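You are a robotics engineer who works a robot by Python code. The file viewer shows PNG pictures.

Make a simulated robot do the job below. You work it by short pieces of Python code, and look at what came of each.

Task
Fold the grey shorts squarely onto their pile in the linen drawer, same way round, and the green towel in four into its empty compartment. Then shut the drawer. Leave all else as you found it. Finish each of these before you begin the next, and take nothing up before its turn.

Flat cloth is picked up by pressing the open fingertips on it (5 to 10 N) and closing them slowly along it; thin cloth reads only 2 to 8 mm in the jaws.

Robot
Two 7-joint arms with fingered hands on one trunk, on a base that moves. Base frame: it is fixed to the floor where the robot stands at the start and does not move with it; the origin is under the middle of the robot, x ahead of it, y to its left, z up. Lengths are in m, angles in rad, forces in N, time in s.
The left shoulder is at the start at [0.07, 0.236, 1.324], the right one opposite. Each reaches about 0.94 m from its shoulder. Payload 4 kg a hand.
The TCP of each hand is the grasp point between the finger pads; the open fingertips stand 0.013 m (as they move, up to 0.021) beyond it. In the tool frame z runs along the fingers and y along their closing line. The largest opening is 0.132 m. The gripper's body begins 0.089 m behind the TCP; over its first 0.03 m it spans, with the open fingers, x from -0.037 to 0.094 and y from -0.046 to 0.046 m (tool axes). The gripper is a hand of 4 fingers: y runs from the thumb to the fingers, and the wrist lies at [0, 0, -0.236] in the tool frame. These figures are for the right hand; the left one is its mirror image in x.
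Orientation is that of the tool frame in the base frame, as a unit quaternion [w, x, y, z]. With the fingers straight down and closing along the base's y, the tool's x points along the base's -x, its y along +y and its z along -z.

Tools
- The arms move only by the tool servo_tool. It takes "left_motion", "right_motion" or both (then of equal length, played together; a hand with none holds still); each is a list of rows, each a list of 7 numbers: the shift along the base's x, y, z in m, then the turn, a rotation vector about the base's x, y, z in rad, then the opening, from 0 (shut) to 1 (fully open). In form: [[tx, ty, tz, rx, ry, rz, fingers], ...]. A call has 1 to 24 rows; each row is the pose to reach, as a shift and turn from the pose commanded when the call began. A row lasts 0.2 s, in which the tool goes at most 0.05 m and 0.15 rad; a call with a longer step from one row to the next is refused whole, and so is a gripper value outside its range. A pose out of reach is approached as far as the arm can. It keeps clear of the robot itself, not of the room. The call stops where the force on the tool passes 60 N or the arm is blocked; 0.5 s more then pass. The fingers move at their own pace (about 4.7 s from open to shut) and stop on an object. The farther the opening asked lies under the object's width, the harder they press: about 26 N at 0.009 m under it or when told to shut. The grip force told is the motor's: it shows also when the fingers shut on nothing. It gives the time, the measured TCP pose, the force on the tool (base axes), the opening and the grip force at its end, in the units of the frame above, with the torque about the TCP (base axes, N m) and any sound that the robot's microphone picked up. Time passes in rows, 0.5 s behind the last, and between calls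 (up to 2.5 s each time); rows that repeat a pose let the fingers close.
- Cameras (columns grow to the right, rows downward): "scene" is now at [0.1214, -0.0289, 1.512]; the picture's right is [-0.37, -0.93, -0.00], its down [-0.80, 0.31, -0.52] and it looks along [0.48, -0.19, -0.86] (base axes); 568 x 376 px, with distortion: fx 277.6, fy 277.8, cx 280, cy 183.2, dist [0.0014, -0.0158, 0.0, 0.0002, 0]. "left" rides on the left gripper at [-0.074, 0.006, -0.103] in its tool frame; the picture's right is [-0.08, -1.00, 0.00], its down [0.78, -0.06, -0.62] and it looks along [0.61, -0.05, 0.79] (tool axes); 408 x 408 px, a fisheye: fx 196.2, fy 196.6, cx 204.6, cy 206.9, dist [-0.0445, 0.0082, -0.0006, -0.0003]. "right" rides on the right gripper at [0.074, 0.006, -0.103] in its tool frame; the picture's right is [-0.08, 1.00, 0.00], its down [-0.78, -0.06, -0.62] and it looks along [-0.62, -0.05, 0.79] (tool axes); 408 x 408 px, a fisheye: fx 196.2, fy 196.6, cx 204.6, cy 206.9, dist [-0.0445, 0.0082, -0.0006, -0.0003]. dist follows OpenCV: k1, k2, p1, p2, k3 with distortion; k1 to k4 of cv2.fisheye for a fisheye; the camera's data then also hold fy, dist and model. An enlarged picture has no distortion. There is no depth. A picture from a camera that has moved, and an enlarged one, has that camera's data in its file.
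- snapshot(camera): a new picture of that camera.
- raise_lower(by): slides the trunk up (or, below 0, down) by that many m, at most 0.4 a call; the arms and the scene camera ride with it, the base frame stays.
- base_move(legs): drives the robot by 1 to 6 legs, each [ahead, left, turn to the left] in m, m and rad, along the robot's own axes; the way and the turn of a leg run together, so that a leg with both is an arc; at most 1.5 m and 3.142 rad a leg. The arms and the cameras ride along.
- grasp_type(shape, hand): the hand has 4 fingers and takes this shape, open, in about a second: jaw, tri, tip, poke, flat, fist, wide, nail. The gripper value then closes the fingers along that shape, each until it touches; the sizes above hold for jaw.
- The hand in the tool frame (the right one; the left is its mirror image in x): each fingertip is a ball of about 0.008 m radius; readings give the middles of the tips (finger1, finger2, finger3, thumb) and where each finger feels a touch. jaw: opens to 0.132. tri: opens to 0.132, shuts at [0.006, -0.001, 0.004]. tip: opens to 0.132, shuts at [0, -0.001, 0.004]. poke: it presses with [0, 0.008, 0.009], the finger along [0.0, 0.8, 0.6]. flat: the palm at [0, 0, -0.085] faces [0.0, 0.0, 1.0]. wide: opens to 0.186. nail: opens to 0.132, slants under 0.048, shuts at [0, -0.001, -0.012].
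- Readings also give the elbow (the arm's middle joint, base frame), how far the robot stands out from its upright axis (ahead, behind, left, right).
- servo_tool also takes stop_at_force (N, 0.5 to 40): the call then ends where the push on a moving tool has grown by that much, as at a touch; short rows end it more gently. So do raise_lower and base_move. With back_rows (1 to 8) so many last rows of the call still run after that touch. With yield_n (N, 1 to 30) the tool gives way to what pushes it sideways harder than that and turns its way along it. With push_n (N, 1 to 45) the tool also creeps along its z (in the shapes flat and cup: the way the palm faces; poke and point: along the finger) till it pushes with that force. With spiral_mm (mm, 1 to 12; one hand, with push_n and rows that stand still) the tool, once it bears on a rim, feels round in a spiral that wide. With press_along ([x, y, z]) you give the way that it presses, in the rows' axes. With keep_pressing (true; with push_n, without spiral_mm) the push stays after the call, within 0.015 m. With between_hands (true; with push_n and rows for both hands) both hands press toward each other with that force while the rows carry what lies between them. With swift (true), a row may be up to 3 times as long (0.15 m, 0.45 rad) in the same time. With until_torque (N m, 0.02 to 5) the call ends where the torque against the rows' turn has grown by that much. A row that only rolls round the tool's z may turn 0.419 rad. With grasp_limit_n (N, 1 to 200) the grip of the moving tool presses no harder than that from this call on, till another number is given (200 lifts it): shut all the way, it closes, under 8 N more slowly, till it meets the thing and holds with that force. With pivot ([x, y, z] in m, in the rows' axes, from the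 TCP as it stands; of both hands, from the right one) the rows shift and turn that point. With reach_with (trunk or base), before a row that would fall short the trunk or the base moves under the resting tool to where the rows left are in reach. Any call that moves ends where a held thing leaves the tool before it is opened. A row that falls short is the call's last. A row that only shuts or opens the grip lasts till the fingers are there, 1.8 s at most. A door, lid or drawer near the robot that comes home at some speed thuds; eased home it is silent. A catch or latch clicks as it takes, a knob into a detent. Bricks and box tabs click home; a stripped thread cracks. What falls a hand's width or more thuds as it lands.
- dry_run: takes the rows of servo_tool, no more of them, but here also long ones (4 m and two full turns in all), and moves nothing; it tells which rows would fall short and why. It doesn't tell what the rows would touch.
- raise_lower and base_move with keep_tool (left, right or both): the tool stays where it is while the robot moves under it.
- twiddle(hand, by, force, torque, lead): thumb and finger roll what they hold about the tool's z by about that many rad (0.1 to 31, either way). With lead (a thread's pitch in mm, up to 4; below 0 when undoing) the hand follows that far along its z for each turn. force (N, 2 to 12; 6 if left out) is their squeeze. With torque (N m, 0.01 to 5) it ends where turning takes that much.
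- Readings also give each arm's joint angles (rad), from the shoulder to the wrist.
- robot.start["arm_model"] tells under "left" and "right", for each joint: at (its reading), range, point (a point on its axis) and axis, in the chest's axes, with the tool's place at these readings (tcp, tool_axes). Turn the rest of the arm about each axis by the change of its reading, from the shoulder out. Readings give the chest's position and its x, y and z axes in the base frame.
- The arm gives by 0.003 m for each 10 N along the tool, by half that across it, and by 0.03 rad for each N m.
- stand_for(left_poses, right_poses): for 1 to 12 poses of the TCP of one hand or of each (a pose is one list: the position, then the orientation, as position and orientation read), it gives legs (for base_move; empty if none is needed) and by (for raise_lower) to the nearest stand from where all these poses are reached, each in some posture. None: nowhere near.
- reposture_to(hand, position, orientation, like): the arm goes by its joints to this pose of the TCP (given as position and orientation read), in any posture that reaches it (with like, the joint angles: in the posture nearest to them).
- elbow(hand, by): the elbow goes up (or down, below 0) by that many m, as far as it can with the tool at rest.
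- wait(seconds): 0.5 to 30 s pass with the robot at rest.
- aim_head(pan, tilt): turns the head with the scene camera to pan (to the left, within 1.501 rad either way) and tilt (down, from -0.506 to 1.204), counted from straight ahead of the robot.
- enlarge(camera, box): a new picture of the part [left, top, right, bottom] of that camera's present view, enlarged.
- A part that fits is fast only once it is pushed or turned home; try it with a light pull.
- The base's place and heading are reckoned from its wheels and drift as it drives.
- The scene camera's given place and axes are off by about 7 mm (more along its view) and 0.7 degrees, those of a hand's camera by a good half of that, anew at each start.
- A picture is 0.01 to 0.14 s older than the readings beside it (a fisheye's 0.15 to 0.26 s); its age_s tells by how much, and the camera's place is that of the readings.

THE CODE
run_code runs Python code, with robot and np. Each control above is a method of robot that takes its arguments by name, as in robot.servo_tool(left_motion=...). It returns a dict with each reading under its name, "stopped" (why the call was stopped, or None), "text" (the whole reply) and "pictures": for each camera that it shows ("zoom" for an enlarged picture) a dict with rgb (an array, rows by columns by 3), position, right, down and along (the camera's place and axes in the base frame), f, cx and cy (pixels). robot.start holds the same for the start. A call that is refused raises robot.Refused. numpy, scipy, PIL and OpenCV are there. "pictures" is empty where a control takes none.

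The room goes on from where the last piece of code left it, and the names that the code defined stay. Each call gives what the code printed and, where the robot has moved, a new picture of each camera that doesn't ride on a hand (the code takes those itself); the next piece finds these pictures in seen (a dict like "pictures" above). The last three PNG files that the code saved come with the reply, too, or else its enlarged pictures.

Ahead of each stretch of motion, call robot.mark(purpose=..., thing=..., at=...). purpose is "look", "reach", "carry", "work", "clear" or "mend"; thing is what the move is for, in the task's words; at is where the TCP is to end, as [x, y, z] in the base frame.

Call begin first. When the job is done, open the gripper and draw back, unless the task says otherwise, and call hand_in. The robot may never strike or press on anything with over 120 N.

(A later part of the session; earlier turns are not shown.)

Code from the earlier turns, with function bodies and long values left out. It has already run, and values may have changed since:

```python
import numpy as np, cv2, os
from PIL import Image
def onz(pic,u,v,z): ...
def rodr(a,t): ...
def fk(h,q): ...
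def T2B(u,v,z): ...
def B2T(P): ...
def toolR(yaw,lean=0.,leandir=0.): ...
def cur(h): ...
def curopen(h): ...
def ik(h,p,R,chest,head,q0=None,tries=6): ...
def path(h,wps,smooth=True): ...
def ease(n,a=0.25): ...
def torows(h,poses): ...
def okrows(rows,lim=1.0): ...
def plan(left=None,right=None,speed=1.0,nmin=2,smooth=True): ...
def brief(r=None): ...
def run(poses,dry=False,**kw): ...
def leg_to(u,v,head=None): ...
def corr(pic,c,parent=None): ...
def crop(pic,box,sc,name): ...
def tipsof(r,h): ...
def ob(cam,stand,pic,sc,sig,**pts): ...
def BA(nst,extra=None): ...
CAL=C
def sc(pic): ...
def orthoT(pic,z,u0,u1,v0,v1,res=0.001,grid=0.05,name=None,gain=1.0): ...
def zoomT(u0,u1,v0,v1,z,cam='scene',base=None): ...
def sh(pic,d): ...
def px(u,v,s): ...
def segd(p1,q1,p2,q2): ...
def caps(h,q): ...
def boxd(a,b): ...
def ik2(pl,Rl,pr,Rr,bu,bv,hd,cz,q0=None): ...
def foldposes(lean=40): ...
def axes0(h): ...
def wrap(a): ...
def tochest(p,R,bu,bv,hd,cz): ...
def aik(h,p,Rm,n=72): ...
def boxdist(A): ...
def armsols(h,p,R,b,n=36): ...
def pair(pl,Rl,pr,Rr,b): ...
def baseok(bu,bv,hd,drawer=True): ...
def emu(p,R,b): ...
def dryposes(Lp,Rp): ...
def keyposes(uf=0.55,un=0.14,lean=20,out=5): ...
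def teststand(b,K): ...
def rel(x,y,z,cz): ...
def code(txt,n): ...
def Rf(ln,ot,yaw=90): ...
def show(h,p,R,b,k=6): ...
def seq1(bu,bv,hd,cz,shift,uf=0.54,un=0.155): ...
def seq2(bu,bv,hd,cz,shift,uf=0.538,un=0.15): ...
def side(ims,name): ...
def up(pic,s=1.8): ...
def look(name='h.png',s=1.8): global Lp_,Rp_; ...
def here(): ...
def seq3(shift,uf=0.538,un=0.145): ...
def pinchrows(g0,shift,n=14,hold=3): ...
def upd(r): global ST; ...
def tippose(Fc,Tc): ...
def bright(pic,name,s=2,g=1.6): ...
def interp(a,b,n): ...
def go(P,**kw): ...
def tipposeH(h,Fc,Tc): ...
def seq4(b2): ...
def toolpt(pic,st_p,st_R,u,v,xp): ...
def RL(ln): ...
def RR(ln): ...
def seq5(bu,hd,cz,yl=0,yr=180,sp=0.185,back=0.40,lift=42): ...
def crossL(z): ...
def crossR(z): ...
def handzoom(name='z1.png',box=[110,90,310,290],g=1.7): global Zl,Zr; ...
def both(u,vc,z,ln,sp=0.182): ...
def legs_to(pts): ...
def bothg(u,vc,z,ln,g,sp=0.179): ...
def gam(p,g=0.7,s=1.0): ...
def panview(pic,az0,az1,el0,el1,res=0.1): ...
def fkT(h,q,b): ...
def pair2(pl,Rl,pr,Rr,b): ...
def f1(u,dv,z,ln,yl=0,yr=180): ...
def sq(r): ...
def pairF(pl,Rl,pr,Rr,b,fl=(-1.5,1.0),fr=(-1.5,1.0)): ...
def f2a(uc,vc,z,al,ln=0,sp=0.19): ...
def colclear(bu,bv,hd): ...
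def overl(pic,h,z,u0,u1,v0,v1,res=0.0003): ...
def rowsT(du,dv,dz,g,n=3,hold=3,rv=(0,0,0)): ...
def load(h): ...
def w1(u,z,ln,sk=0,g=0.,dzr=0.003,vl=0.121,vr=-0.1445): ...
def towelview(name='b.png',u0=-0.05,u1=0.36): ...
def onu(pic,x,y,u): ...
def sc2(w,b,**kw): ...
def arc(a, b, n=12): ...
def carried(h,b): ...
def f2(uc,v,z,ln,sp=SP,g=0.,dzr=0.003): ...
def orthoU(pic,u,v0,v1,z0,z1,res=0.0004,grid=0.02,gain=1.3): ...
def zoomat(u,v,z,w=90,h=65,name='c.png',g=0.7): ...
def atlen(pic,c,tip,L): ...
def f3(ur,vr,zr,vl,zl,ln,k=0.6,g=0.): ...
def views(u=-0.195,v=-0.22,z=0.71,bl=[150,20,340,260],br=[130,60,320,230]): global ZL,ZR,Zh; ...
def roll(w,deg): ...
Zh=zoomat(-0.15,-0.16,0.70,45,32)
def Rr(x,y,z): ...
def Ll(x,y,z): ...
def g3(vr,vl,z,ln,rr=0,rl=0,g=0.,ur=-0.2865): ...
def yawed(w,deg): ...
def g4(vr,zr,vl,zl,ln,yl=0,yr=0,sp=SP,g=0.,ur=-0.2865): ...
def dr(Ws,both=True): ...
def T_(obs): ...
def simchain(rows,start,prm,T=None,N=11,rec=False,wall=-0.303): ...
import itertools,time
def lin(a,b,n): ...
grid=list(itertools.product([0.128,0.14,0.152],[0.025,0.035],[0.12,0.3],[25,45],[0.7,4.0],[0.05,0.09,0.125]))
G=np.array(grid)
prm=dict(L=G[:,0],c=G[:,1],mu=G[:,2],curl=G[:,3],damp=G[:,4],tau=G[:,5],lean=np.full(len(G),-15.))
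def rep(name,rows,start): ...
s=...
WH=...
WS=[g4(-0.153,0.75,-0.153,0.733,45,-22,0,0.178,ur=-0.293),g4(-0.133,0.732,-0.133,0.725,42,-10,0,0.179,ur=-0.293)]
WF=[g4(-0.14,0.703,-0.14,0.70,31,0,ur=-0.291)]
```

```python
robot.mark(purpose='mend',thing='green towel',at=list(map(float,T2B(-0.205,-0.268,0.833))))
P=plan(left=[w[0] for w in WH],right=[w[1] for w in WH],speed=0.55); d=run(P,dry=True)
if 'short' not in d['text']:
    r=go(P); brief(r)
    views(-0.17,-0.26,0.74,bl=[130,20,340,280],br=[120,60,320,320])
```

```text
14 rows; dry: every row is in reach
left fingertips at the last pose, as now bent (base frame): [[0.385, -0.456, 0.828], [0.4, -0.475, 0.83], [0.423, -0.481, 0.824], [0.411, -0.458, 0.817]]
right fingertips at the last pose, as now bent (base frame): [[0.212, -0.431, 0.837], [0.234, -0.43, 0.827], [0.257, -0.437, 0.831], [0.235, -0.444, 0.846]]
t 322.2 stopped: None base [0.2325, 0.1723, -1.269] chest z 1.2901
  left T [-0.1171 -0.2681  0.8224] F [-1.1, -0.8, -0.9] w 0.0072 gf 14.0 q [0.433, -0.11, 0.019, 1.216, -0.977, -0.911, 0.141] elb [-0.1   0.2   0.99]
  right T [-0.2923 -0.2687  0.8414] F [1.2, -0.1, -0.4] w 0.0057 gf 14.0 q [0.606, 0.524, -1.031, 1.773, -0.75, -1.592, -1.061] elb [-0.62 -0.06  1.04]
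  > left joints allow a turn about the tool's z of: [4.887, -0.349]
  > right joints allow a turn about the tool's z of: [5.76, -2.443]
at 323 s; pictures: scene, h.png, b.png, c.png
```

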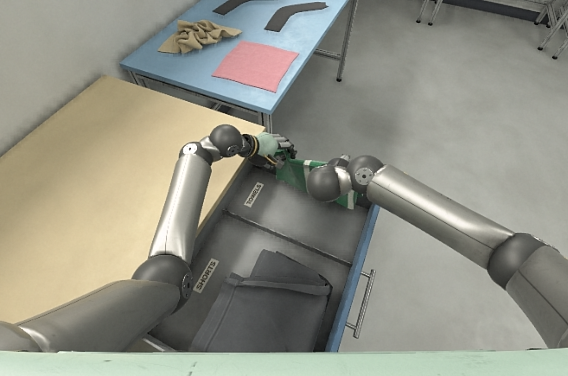

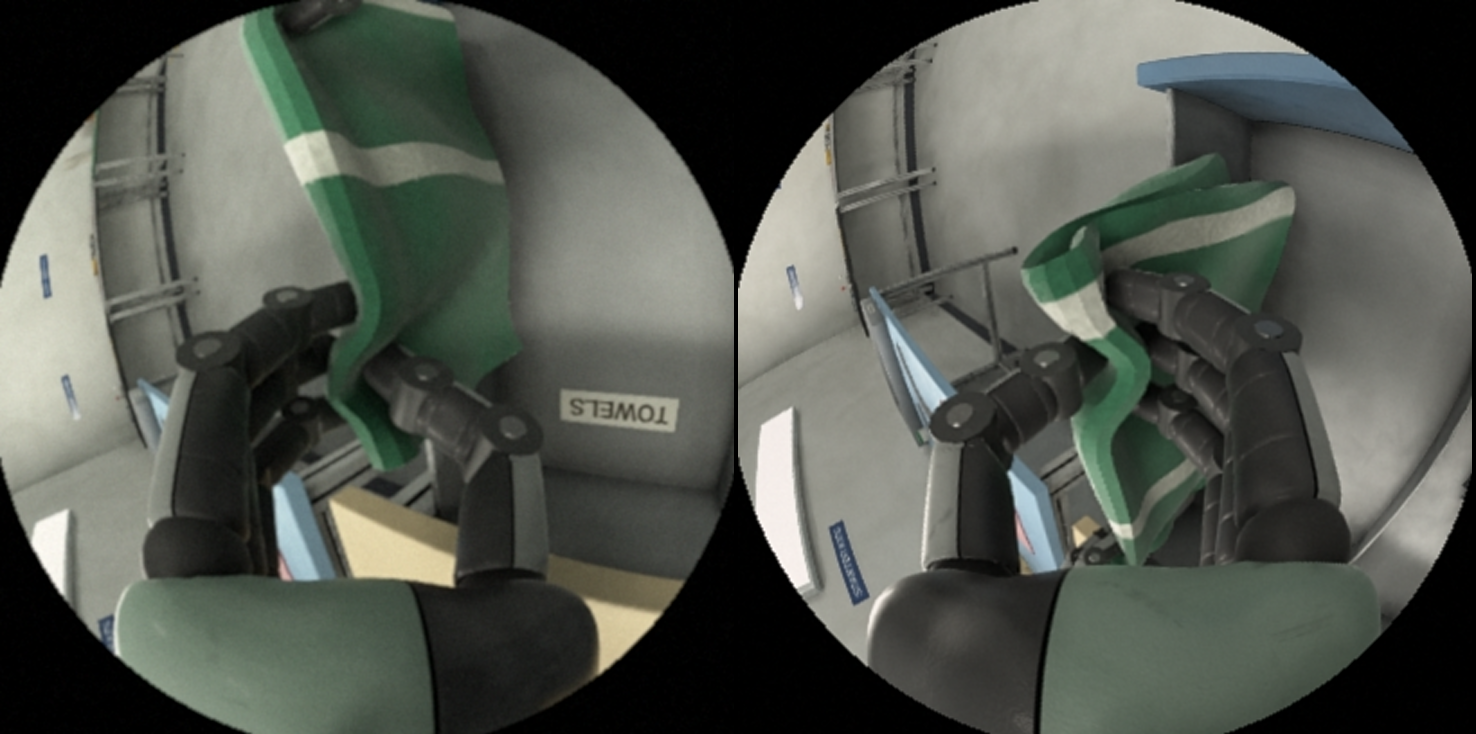

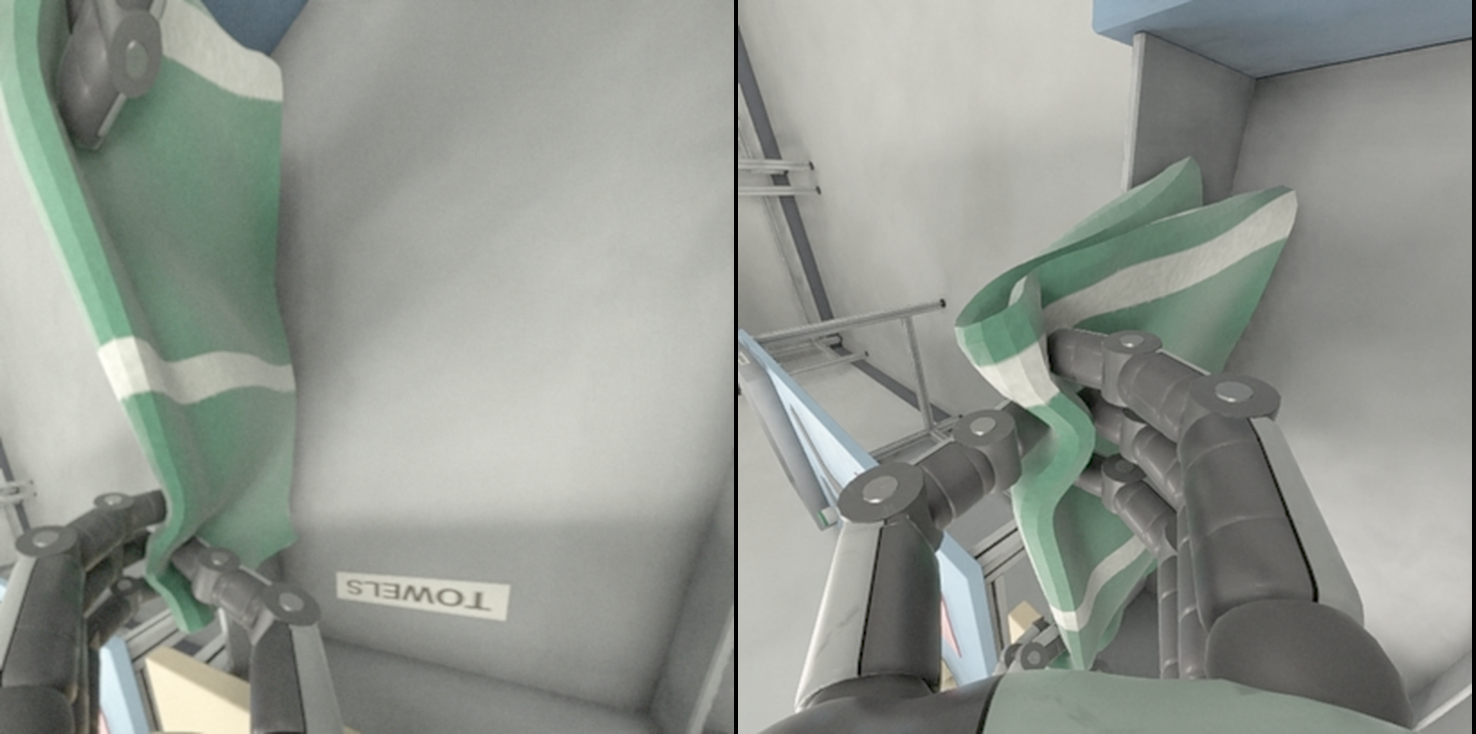

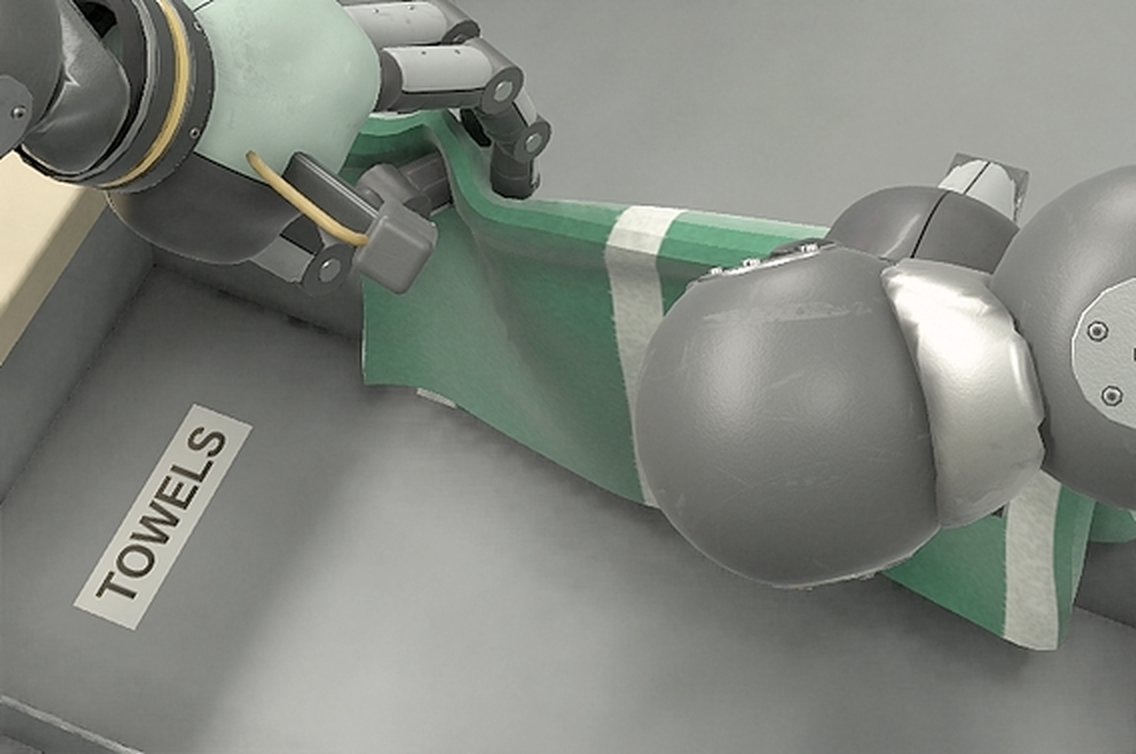

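```python
robot.mark(purpose='carry',thing='green towel',at=list(map(float,T2B(-0.205,-0.133,0.728))))
P={'left':[WS[0][0],WS[1][0],WS[1][0]],'right':[WS[0][1],WS[1][1],WS[1][1]]}
for h in P: print(np.round(torows(h,P[h]),3))
d=run(P,dry=True)
if 'short' not in d['text']:
    r=go(P,swift=True); brief(r)
    views(-0.19,-0.20,0.69,bl=[130,20,340,280],br=[130,50,320,240])
```

```text
[[ 0.018  0.114 -0.089 -0.011 -0.018  0.082  0.   ]
 [ 0.022  0.133 -0.097  0.013 -0.093  0.288  0.   ]
 [ 0.022  0.133 -0.097  0.013 -0.093  0.288  0.   ]]
[[ 0.015  0.115 -0.091 -0.003 -0.02  -0.007  0.   ]
 [ 0.018  0.134 -0.109  0.041 -0.083 -0.011  0.   ]
 [ 0.018  0.134 -0.109  0.041 -0.083 -0.011  0.   ]]
3 rows; dry: every row is in reach
left fingertips at the last pose, as now bent (base frame): [[0.406, -0.331, 0.729], [0.426, -0.344, 0.732], [0.45, -0.342, 0.727], [0.432, -0.324, 0.719]]
right fingertips at the last pose, as now bent (base frame): [[0.231, -0.296, 0.726], [0.254, -0.295, 0.717], [0.276, -0.303, 0.724], [0.252, -0.31, 0.736]]
t 324.4 stopped: None base [0.2324, 0.1722, -1.269] chest z 1.2904
  left T [-0.1134 -0.1335  0.7252] F [-1.6, -0.6, -0.5] w 0.0072 gf 13.4 q [-0.058, 0.082, -0.257, 1.628, -0.435, -0.791, 0.103] elb [-0.11  0.37  0.94]
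  right T [-0.2932 -0.1323  0.7333] F [1.0, -0.3, -0.2] w 0.0057 gf 13.7 q [0.668, 0.489, -1.56, 1.759, -0.592, -1.581, -0.661] elb [-0.6  -0.06  1.04]
  > left joints allow a turn about the tool's z of: [4.887, -0.698]
  > right joints allow a turn about the tool's z of: [5.236, -2.967]
at 324 s; pictures: scene, h.png, b.png, c.png
```

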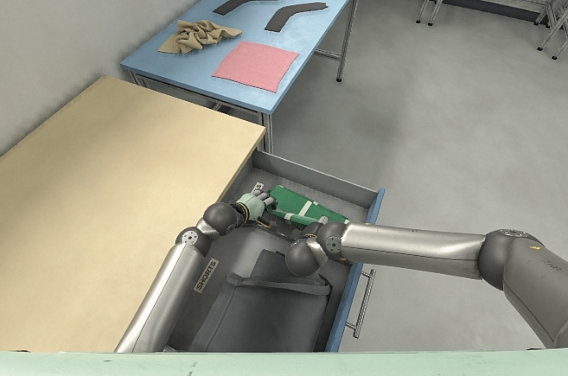

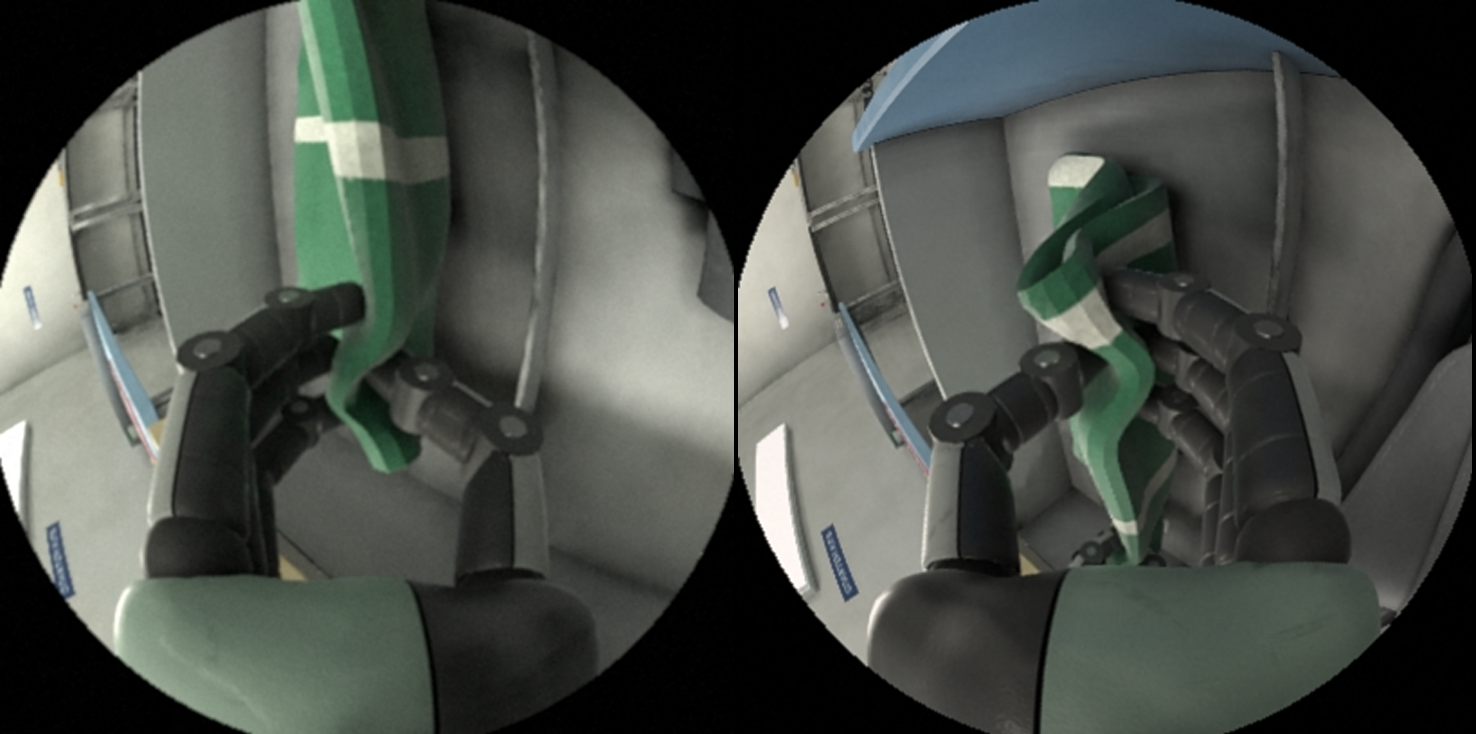

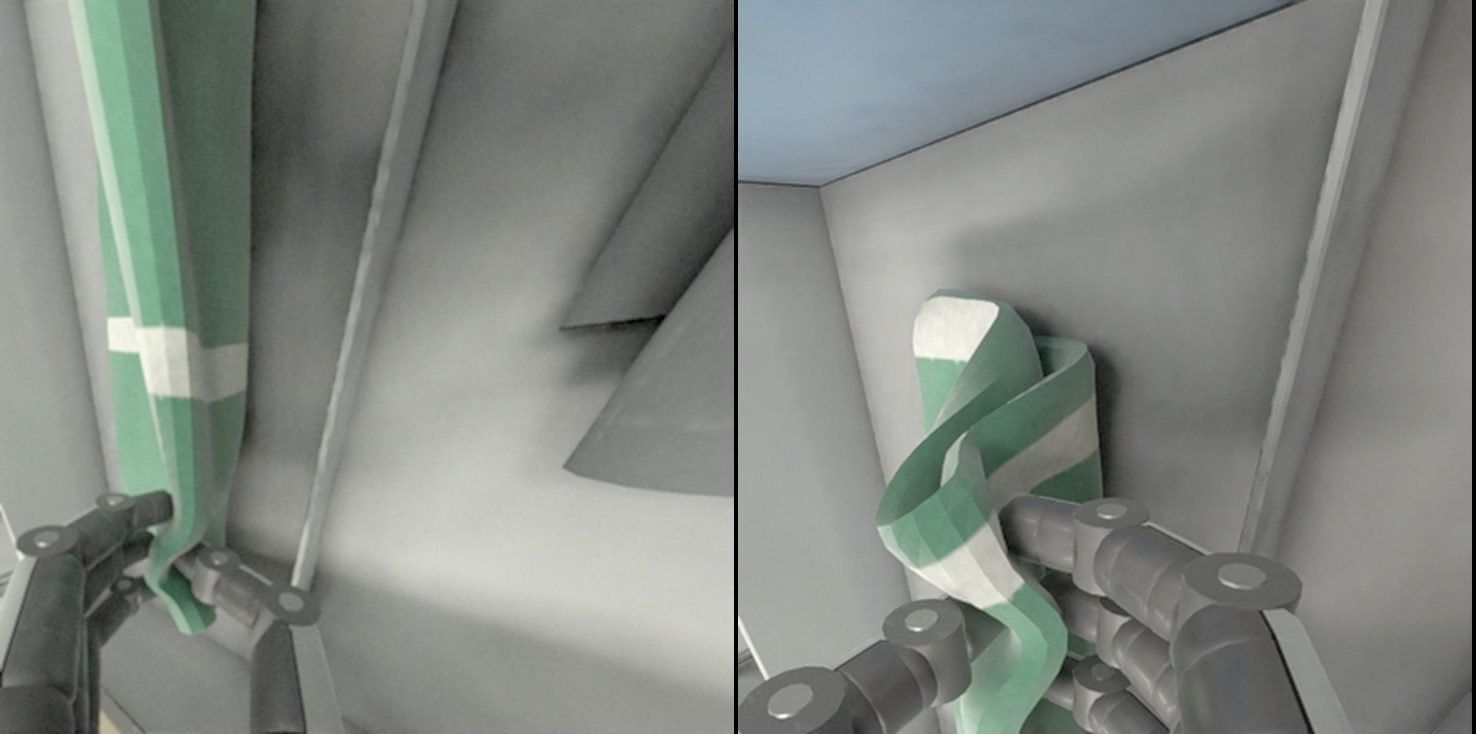

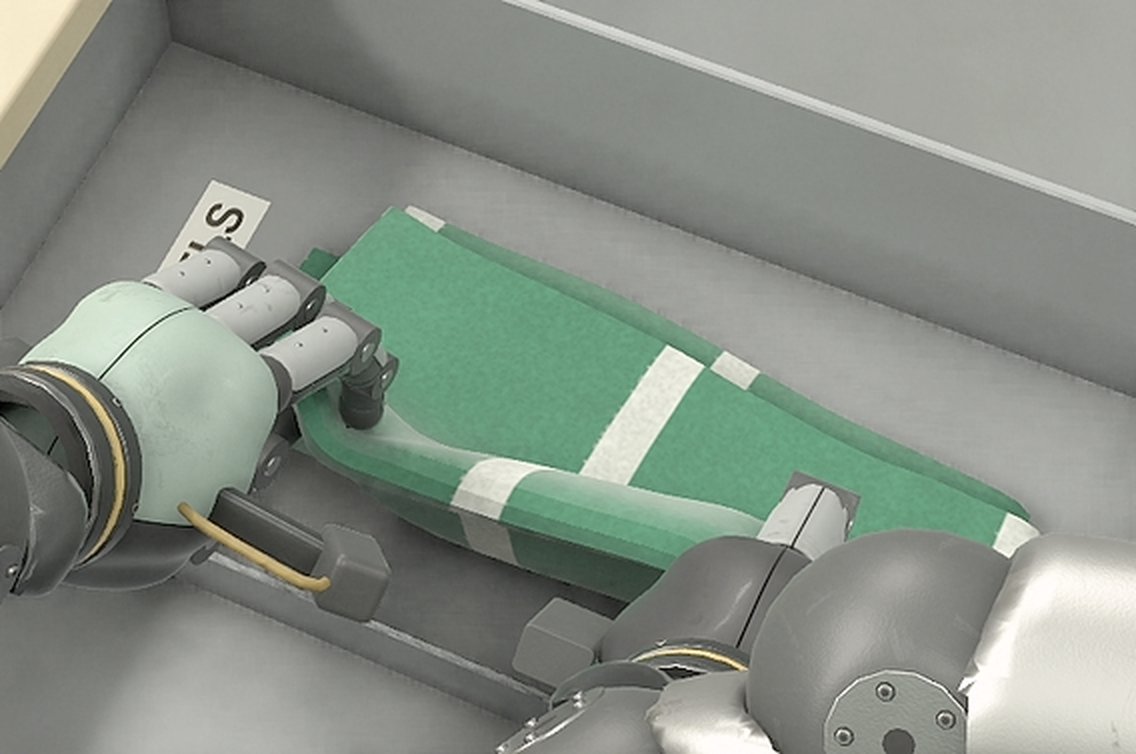

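```python
for nm,p,z in [('top far',(390,208),0.668),('inner far',(411,206),0.664),('bottom far',(314,248),0.657),('top stripe',(690,357),0.668),('inner stripe',(740,362),0.664),('inner near',(1005,492),0.664),('top near',(1010,514),0.668)]:
    print(nm,B2T(onz(Zh,*px(*p,2),z)).round(3))
print('near top corner',Rr(935,293,0.668),'bottom heel',Rr(1088,345,0.657))
Za=zoomat(-0.09,-0.23,0.665,16,11,name='a.png')
ZL2=corr(robot.enlarge(camera='left',box=[190,140,280,230])['pictures']['zoom'],CAL['left']); Image.fromarray(gam(ZL2,0.5,2)).save('b.png')
```

```text
top far [-0.091 -0.254  0.668]
inner far [-0.097 -0.261  0.664]
bottom far [-0.069 -0.232  0.657]
top stripe [-0.221 -0.241  0.668]
inner stripe [-0.238 -0.249  0.664]
inner near [-0.344 -0.238  0.664]
top near [-0.348 -0.228  0.668]
near top corner [-0.364 -0.22   0.668] bottom heel [-0.347 -0.16   0.657]
at 324 s; pictures: a.png, b.png
```

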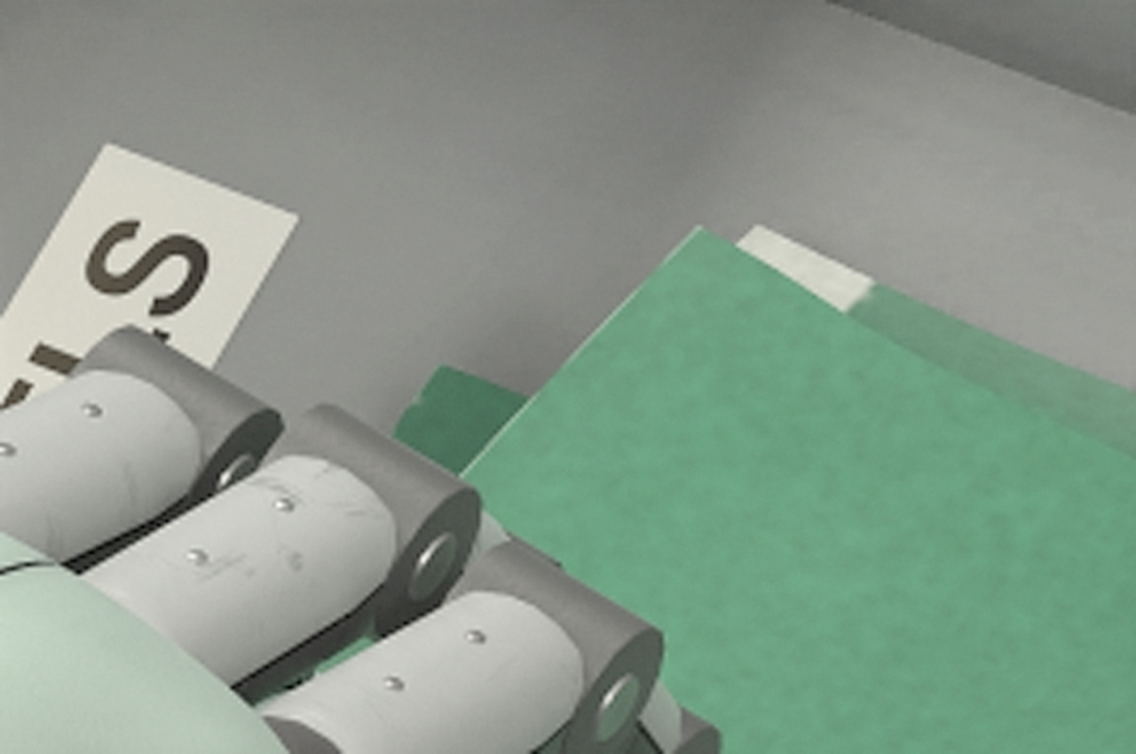

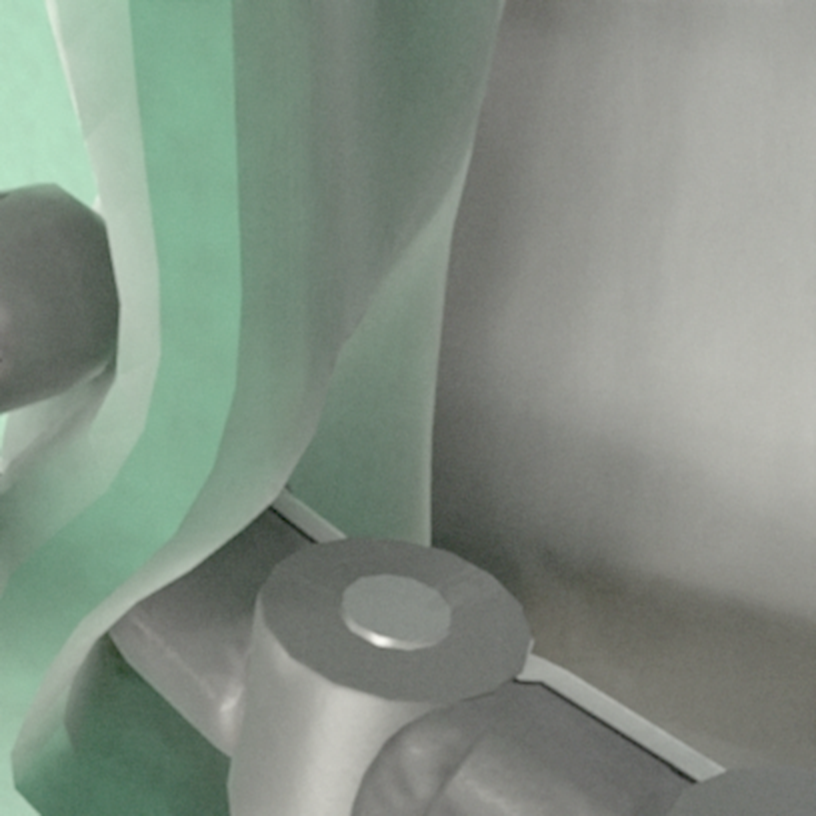

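```python
robot.mark(purpose='carry',thing='green towel',at=list(map(float,T2B(-0.203,-0.143,0.70))))
Ws=[g4(-0.15,0.704,-0.137,0.701,33,-3,0,0.181,ur=-0.293)]
P=plan(left=[w[0] for w in Ws],right=[w[1] for w in Ws],speed=0.25); d=run(P,dry=True)
if 'short' not in d['text']:
    r=go(P,stop_at_force=6); brief(r)
    views(-0.19,-0.20,0.69,bl=[130,20,340,280],br=[130,50,320,240])
```

```text
9 rows; dry: every row is in reach
left fingertips at the last pose, as now bent (base frame): [[0.407, -0.339, 0.702], [0.429, -0.349, 0.705], [0.453, -0.343, 0.703], [0.432, -0.327, 0.696]]
right fingertips at the last pose, as now bent (base frame): [[0.228, -0.315, 0.697], [0.252, -0.31, 0.69], [0.274, -0.317, 0.696], [0.251, -0.328, 0.706]]
t 326.6 stopped: None base [0.2325, 0.1723, -1.269] chest z 1.2903
  left T [-0.1135 -0.1374  0.7011] F [-1.3, -0.3, -0.3] w 0.0072 gf 13.9 q [0.0, 0.051, -0.421, 1.56, -0.058, -0.96, 0.082] elb [-0.12  0.35  0.94]
  right T [-0.2928 -0.1505  0.7041] F [1.2, 0.2, 1.3] w 0.0057 gf 13.7 q [0.688, 0.539, -1.513, 1.7, -0.634, -1.312, -0.728] elb [-0.62 -0.07  1.05]
  > left joints allow a turn about the tool's z of: [5.411, -0.524]
  > right joints allow a turn about the tool's z of: [5.411, -3.491]
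at 327 s; pictures: scene, h.png, b.png, c.png
```

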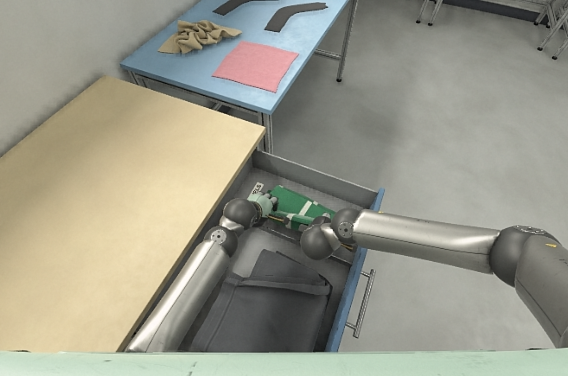

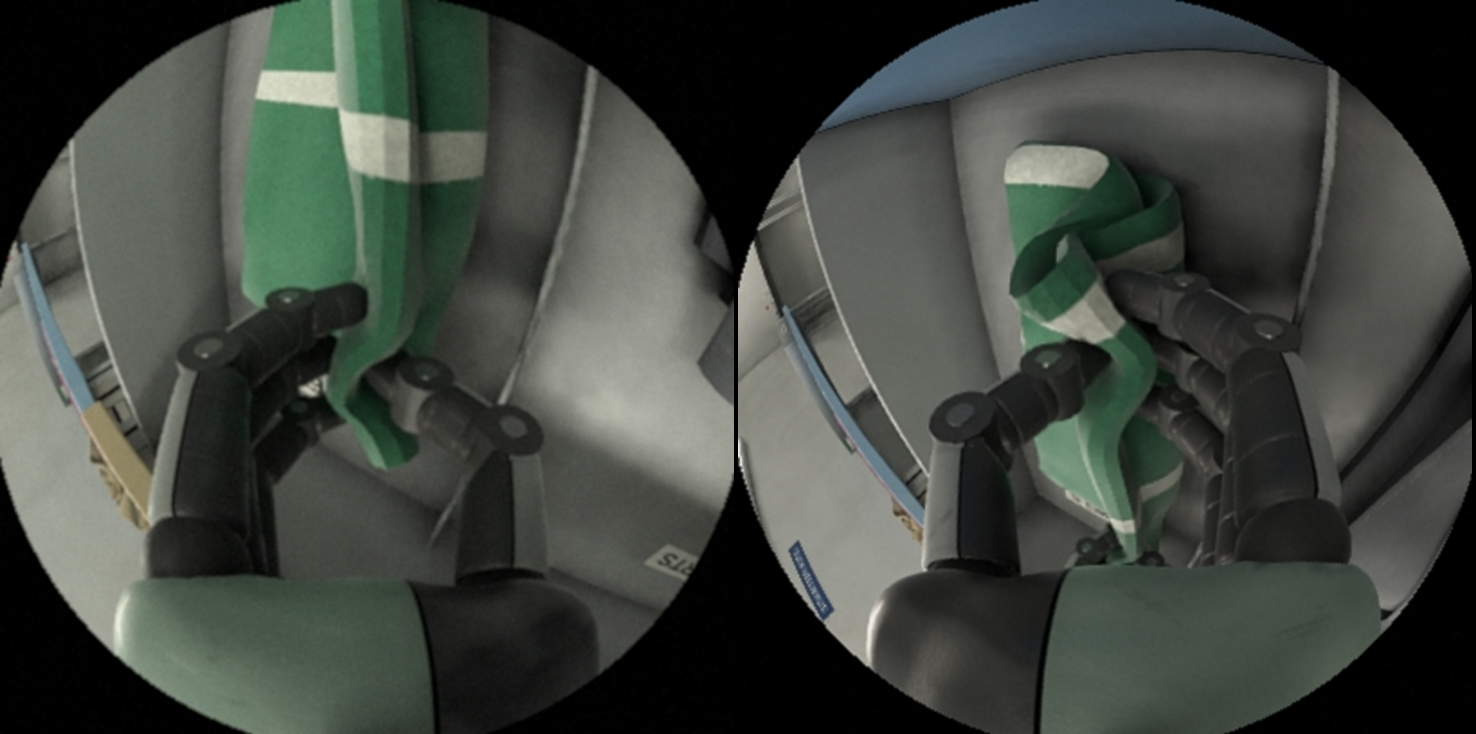

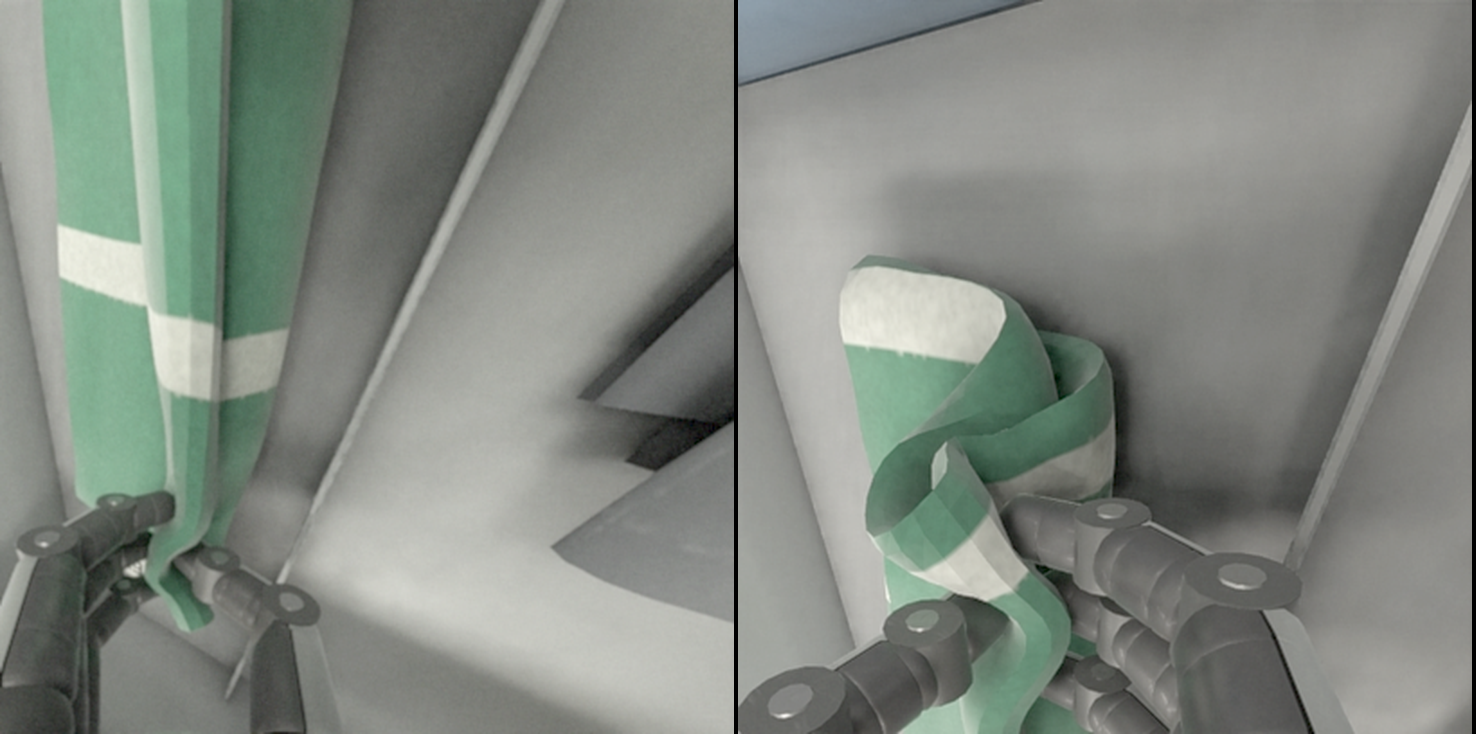

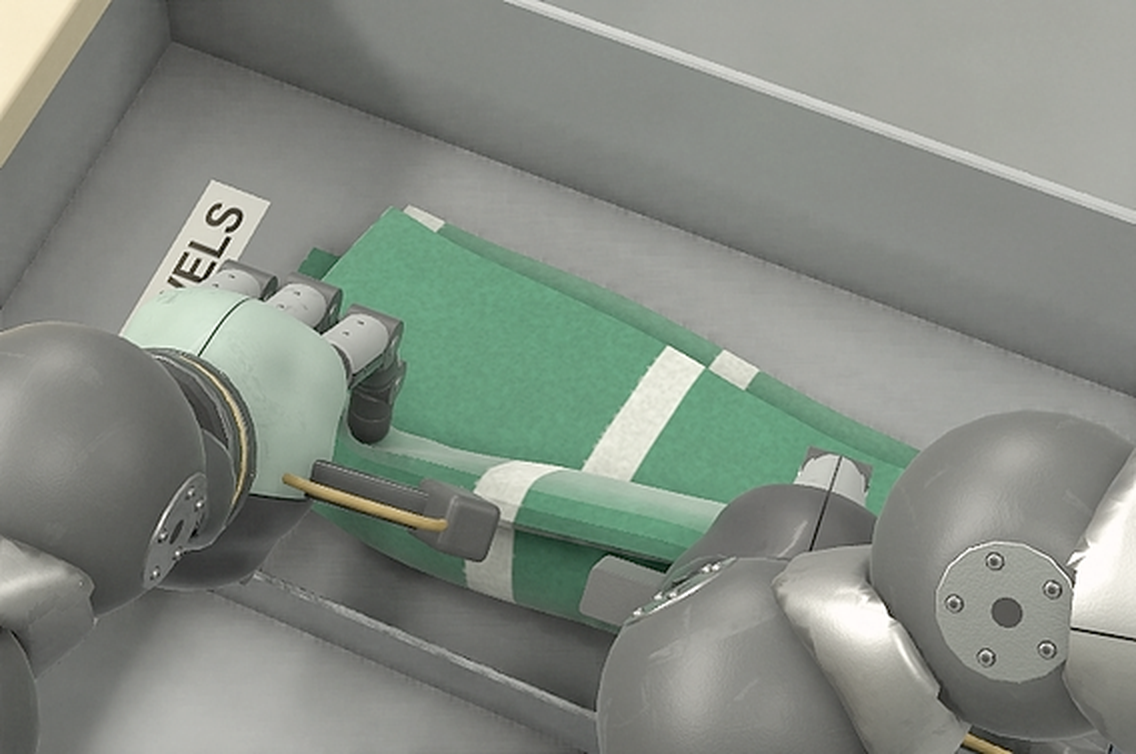

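```python
robot.mark(purpose='clear',thing='green towel',at=list(map(float,T2B(-0.203,-0.085,0.755))))
def g5(vr,zr,vl,zl,ln,g=0.,ur=-0.293,ul=-0.113): return (T2B(ul,vl,zl),toolR(-90,ln,-90),g),(T2B(ur,vr,zr),toolR(90,ln,-90),g)
A=g5(-0.104,0.719,-0.116,0.712,38)
P1=plan(left=[A[0]],right=[A[1]],speed=0.25)
B=g5(-0.098,0.728,-0.110,0.722,38,g=0.3); C=g5(-0.075,0.765,-0.085,0.76,30,g=0.42)
PP={h:P1[h]+interp(A[i],B[i],7)+interp(B[i],C[i],4) for i,h in enumerate(('left','right'))}
d=run(PP,dry=True)
if 'short' not in d['text']:
    r=go(PP); brief(r)
    views(-0.20,-0.18,0.68,bl=[100,20,340,280],br=[100,50,320,280])
```

```text
16 rows; dry: every row is in reach
left fingertips at the last pose, as now bent (base frame): [[0.415, -0.286, 0.762], [0.437, -0.297, 0.763], [0.461, -0.292, 0.761], [0.44, -0.274, 0.755]]
right fingertips at the last pose, as now bent (base frame): [[0.239, -0.238, 0.758], [0.263, -0.235, 0.75], [0.285, -0.244, 0.757], [0.26, -0.253, 0.766]]
t 330.4 stopped: None base [0.2324, 0.1723, -1.269] chest z 1.2905
  left T [-0.1118 -0.0837  0.76  ] F [-0.5, -0.4, -0.3] w 0.0517 gf 0.0 q [-0.124, 0.073, -0.337, 1.866, -0.202, -1.194, 0.113] elb [-0.13  0.39  0.94]
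  right T [-0.2936 -0.0746  0.7641] F [0.1, -0.1, -0.3] w 0.0517 gf 0.1 q [0.271, 0.468, -1.045, 1.96, -0.663, -1.662, -0.99] elb [-0.64  0.03  0.98]
  > left joints allow a turn about the tool's z of: [5.411, -0.873]
  > right joints allow a turn about the tool's z of: [5.236, -2.443]
at 330 s; pictures: scene, h.png, b.png, c.png
```

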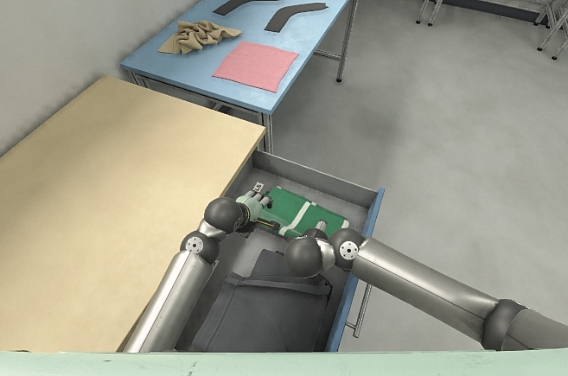

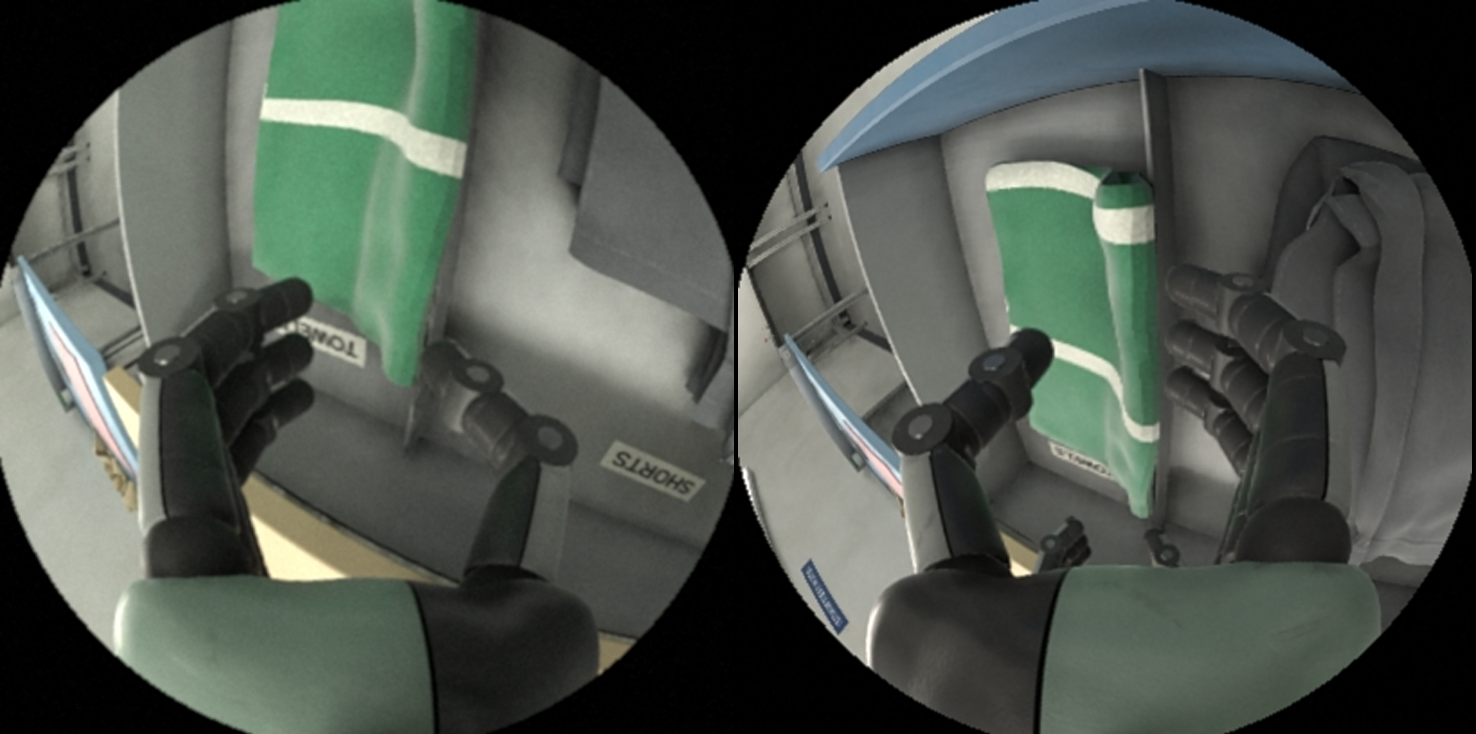

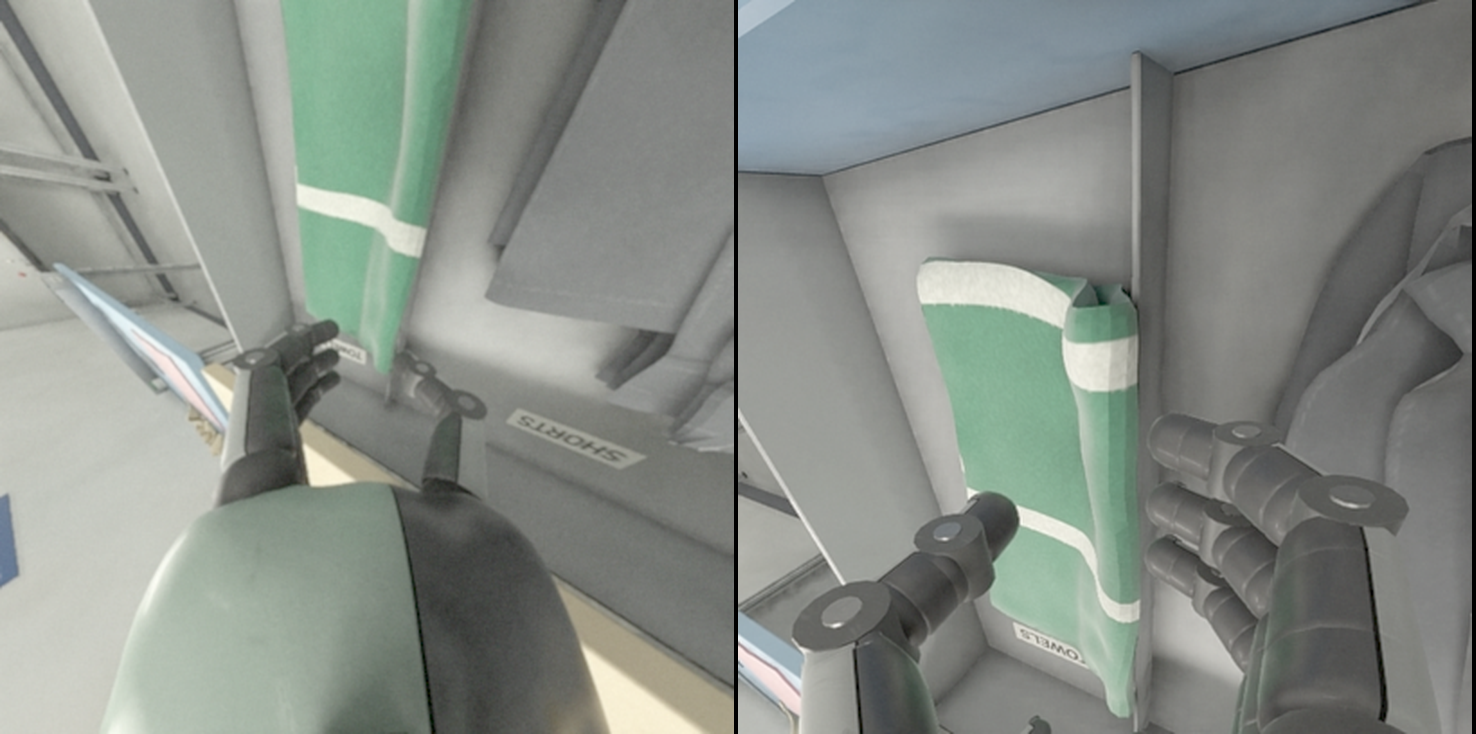

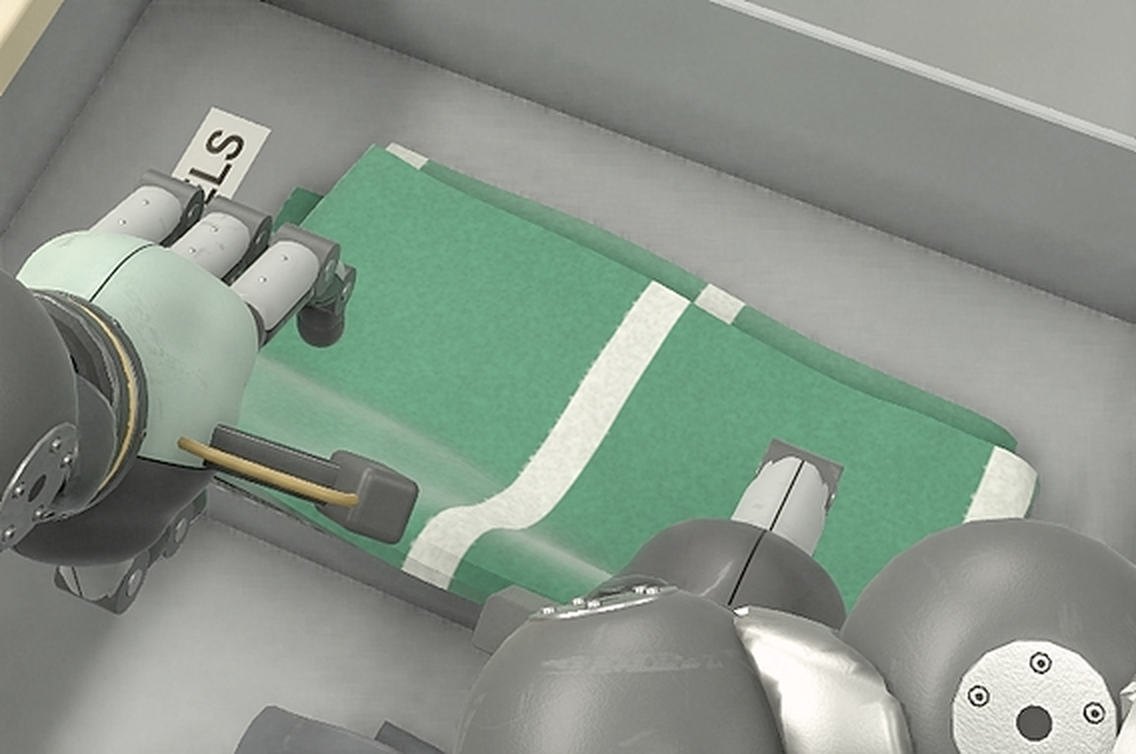

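```python
robot.mark(purpose='reach',thing='green towel',at=list(map(float,T2B(-0.2,-0.185,0.69))))
A=g5(-0.135,0.755,-0.145,0.755,15,g=0.3,ur=-0.288,ul=-0.113)
B=g5(-0.178,0.722,-0.19,0.722,4,g=0.22,ur=-0.286,ul=-0.113)
C=g5(-0.182,0.693,-0.194,0.693,2,g=0.22,ur=-0.286,ul=-0.113)
D=g5(-0.232,0.675,-0.222,0.675,2,g=0.22,ur=-0.286,ul=-0.113)
print(dr([A,B,C,D]))
P=plan(left=[A[0],B[0],C[0]],right=[A[1],B[1],C[1]],speed=0.55); d=run(P,dry=True)
```

```text
every row is in reach
9 rows; dry: every row is in reach
left fingertips at the last pose, as now bent (base frame): [[0.395, -0.421, 0.689], [0.418, -0.424, 0.689], [0.441, -0.427, 0.688], [0.427, -0.354, 0.687]]
right fingertips at the last pose, as now bent (base frame): [[0.236, -0.315, 0.686], [0.259, -0.318, 0.686], [0.282, -0.322, 0.686], [0.249, -0.389, 0.69]]
at 330 s; pictures: scene
```

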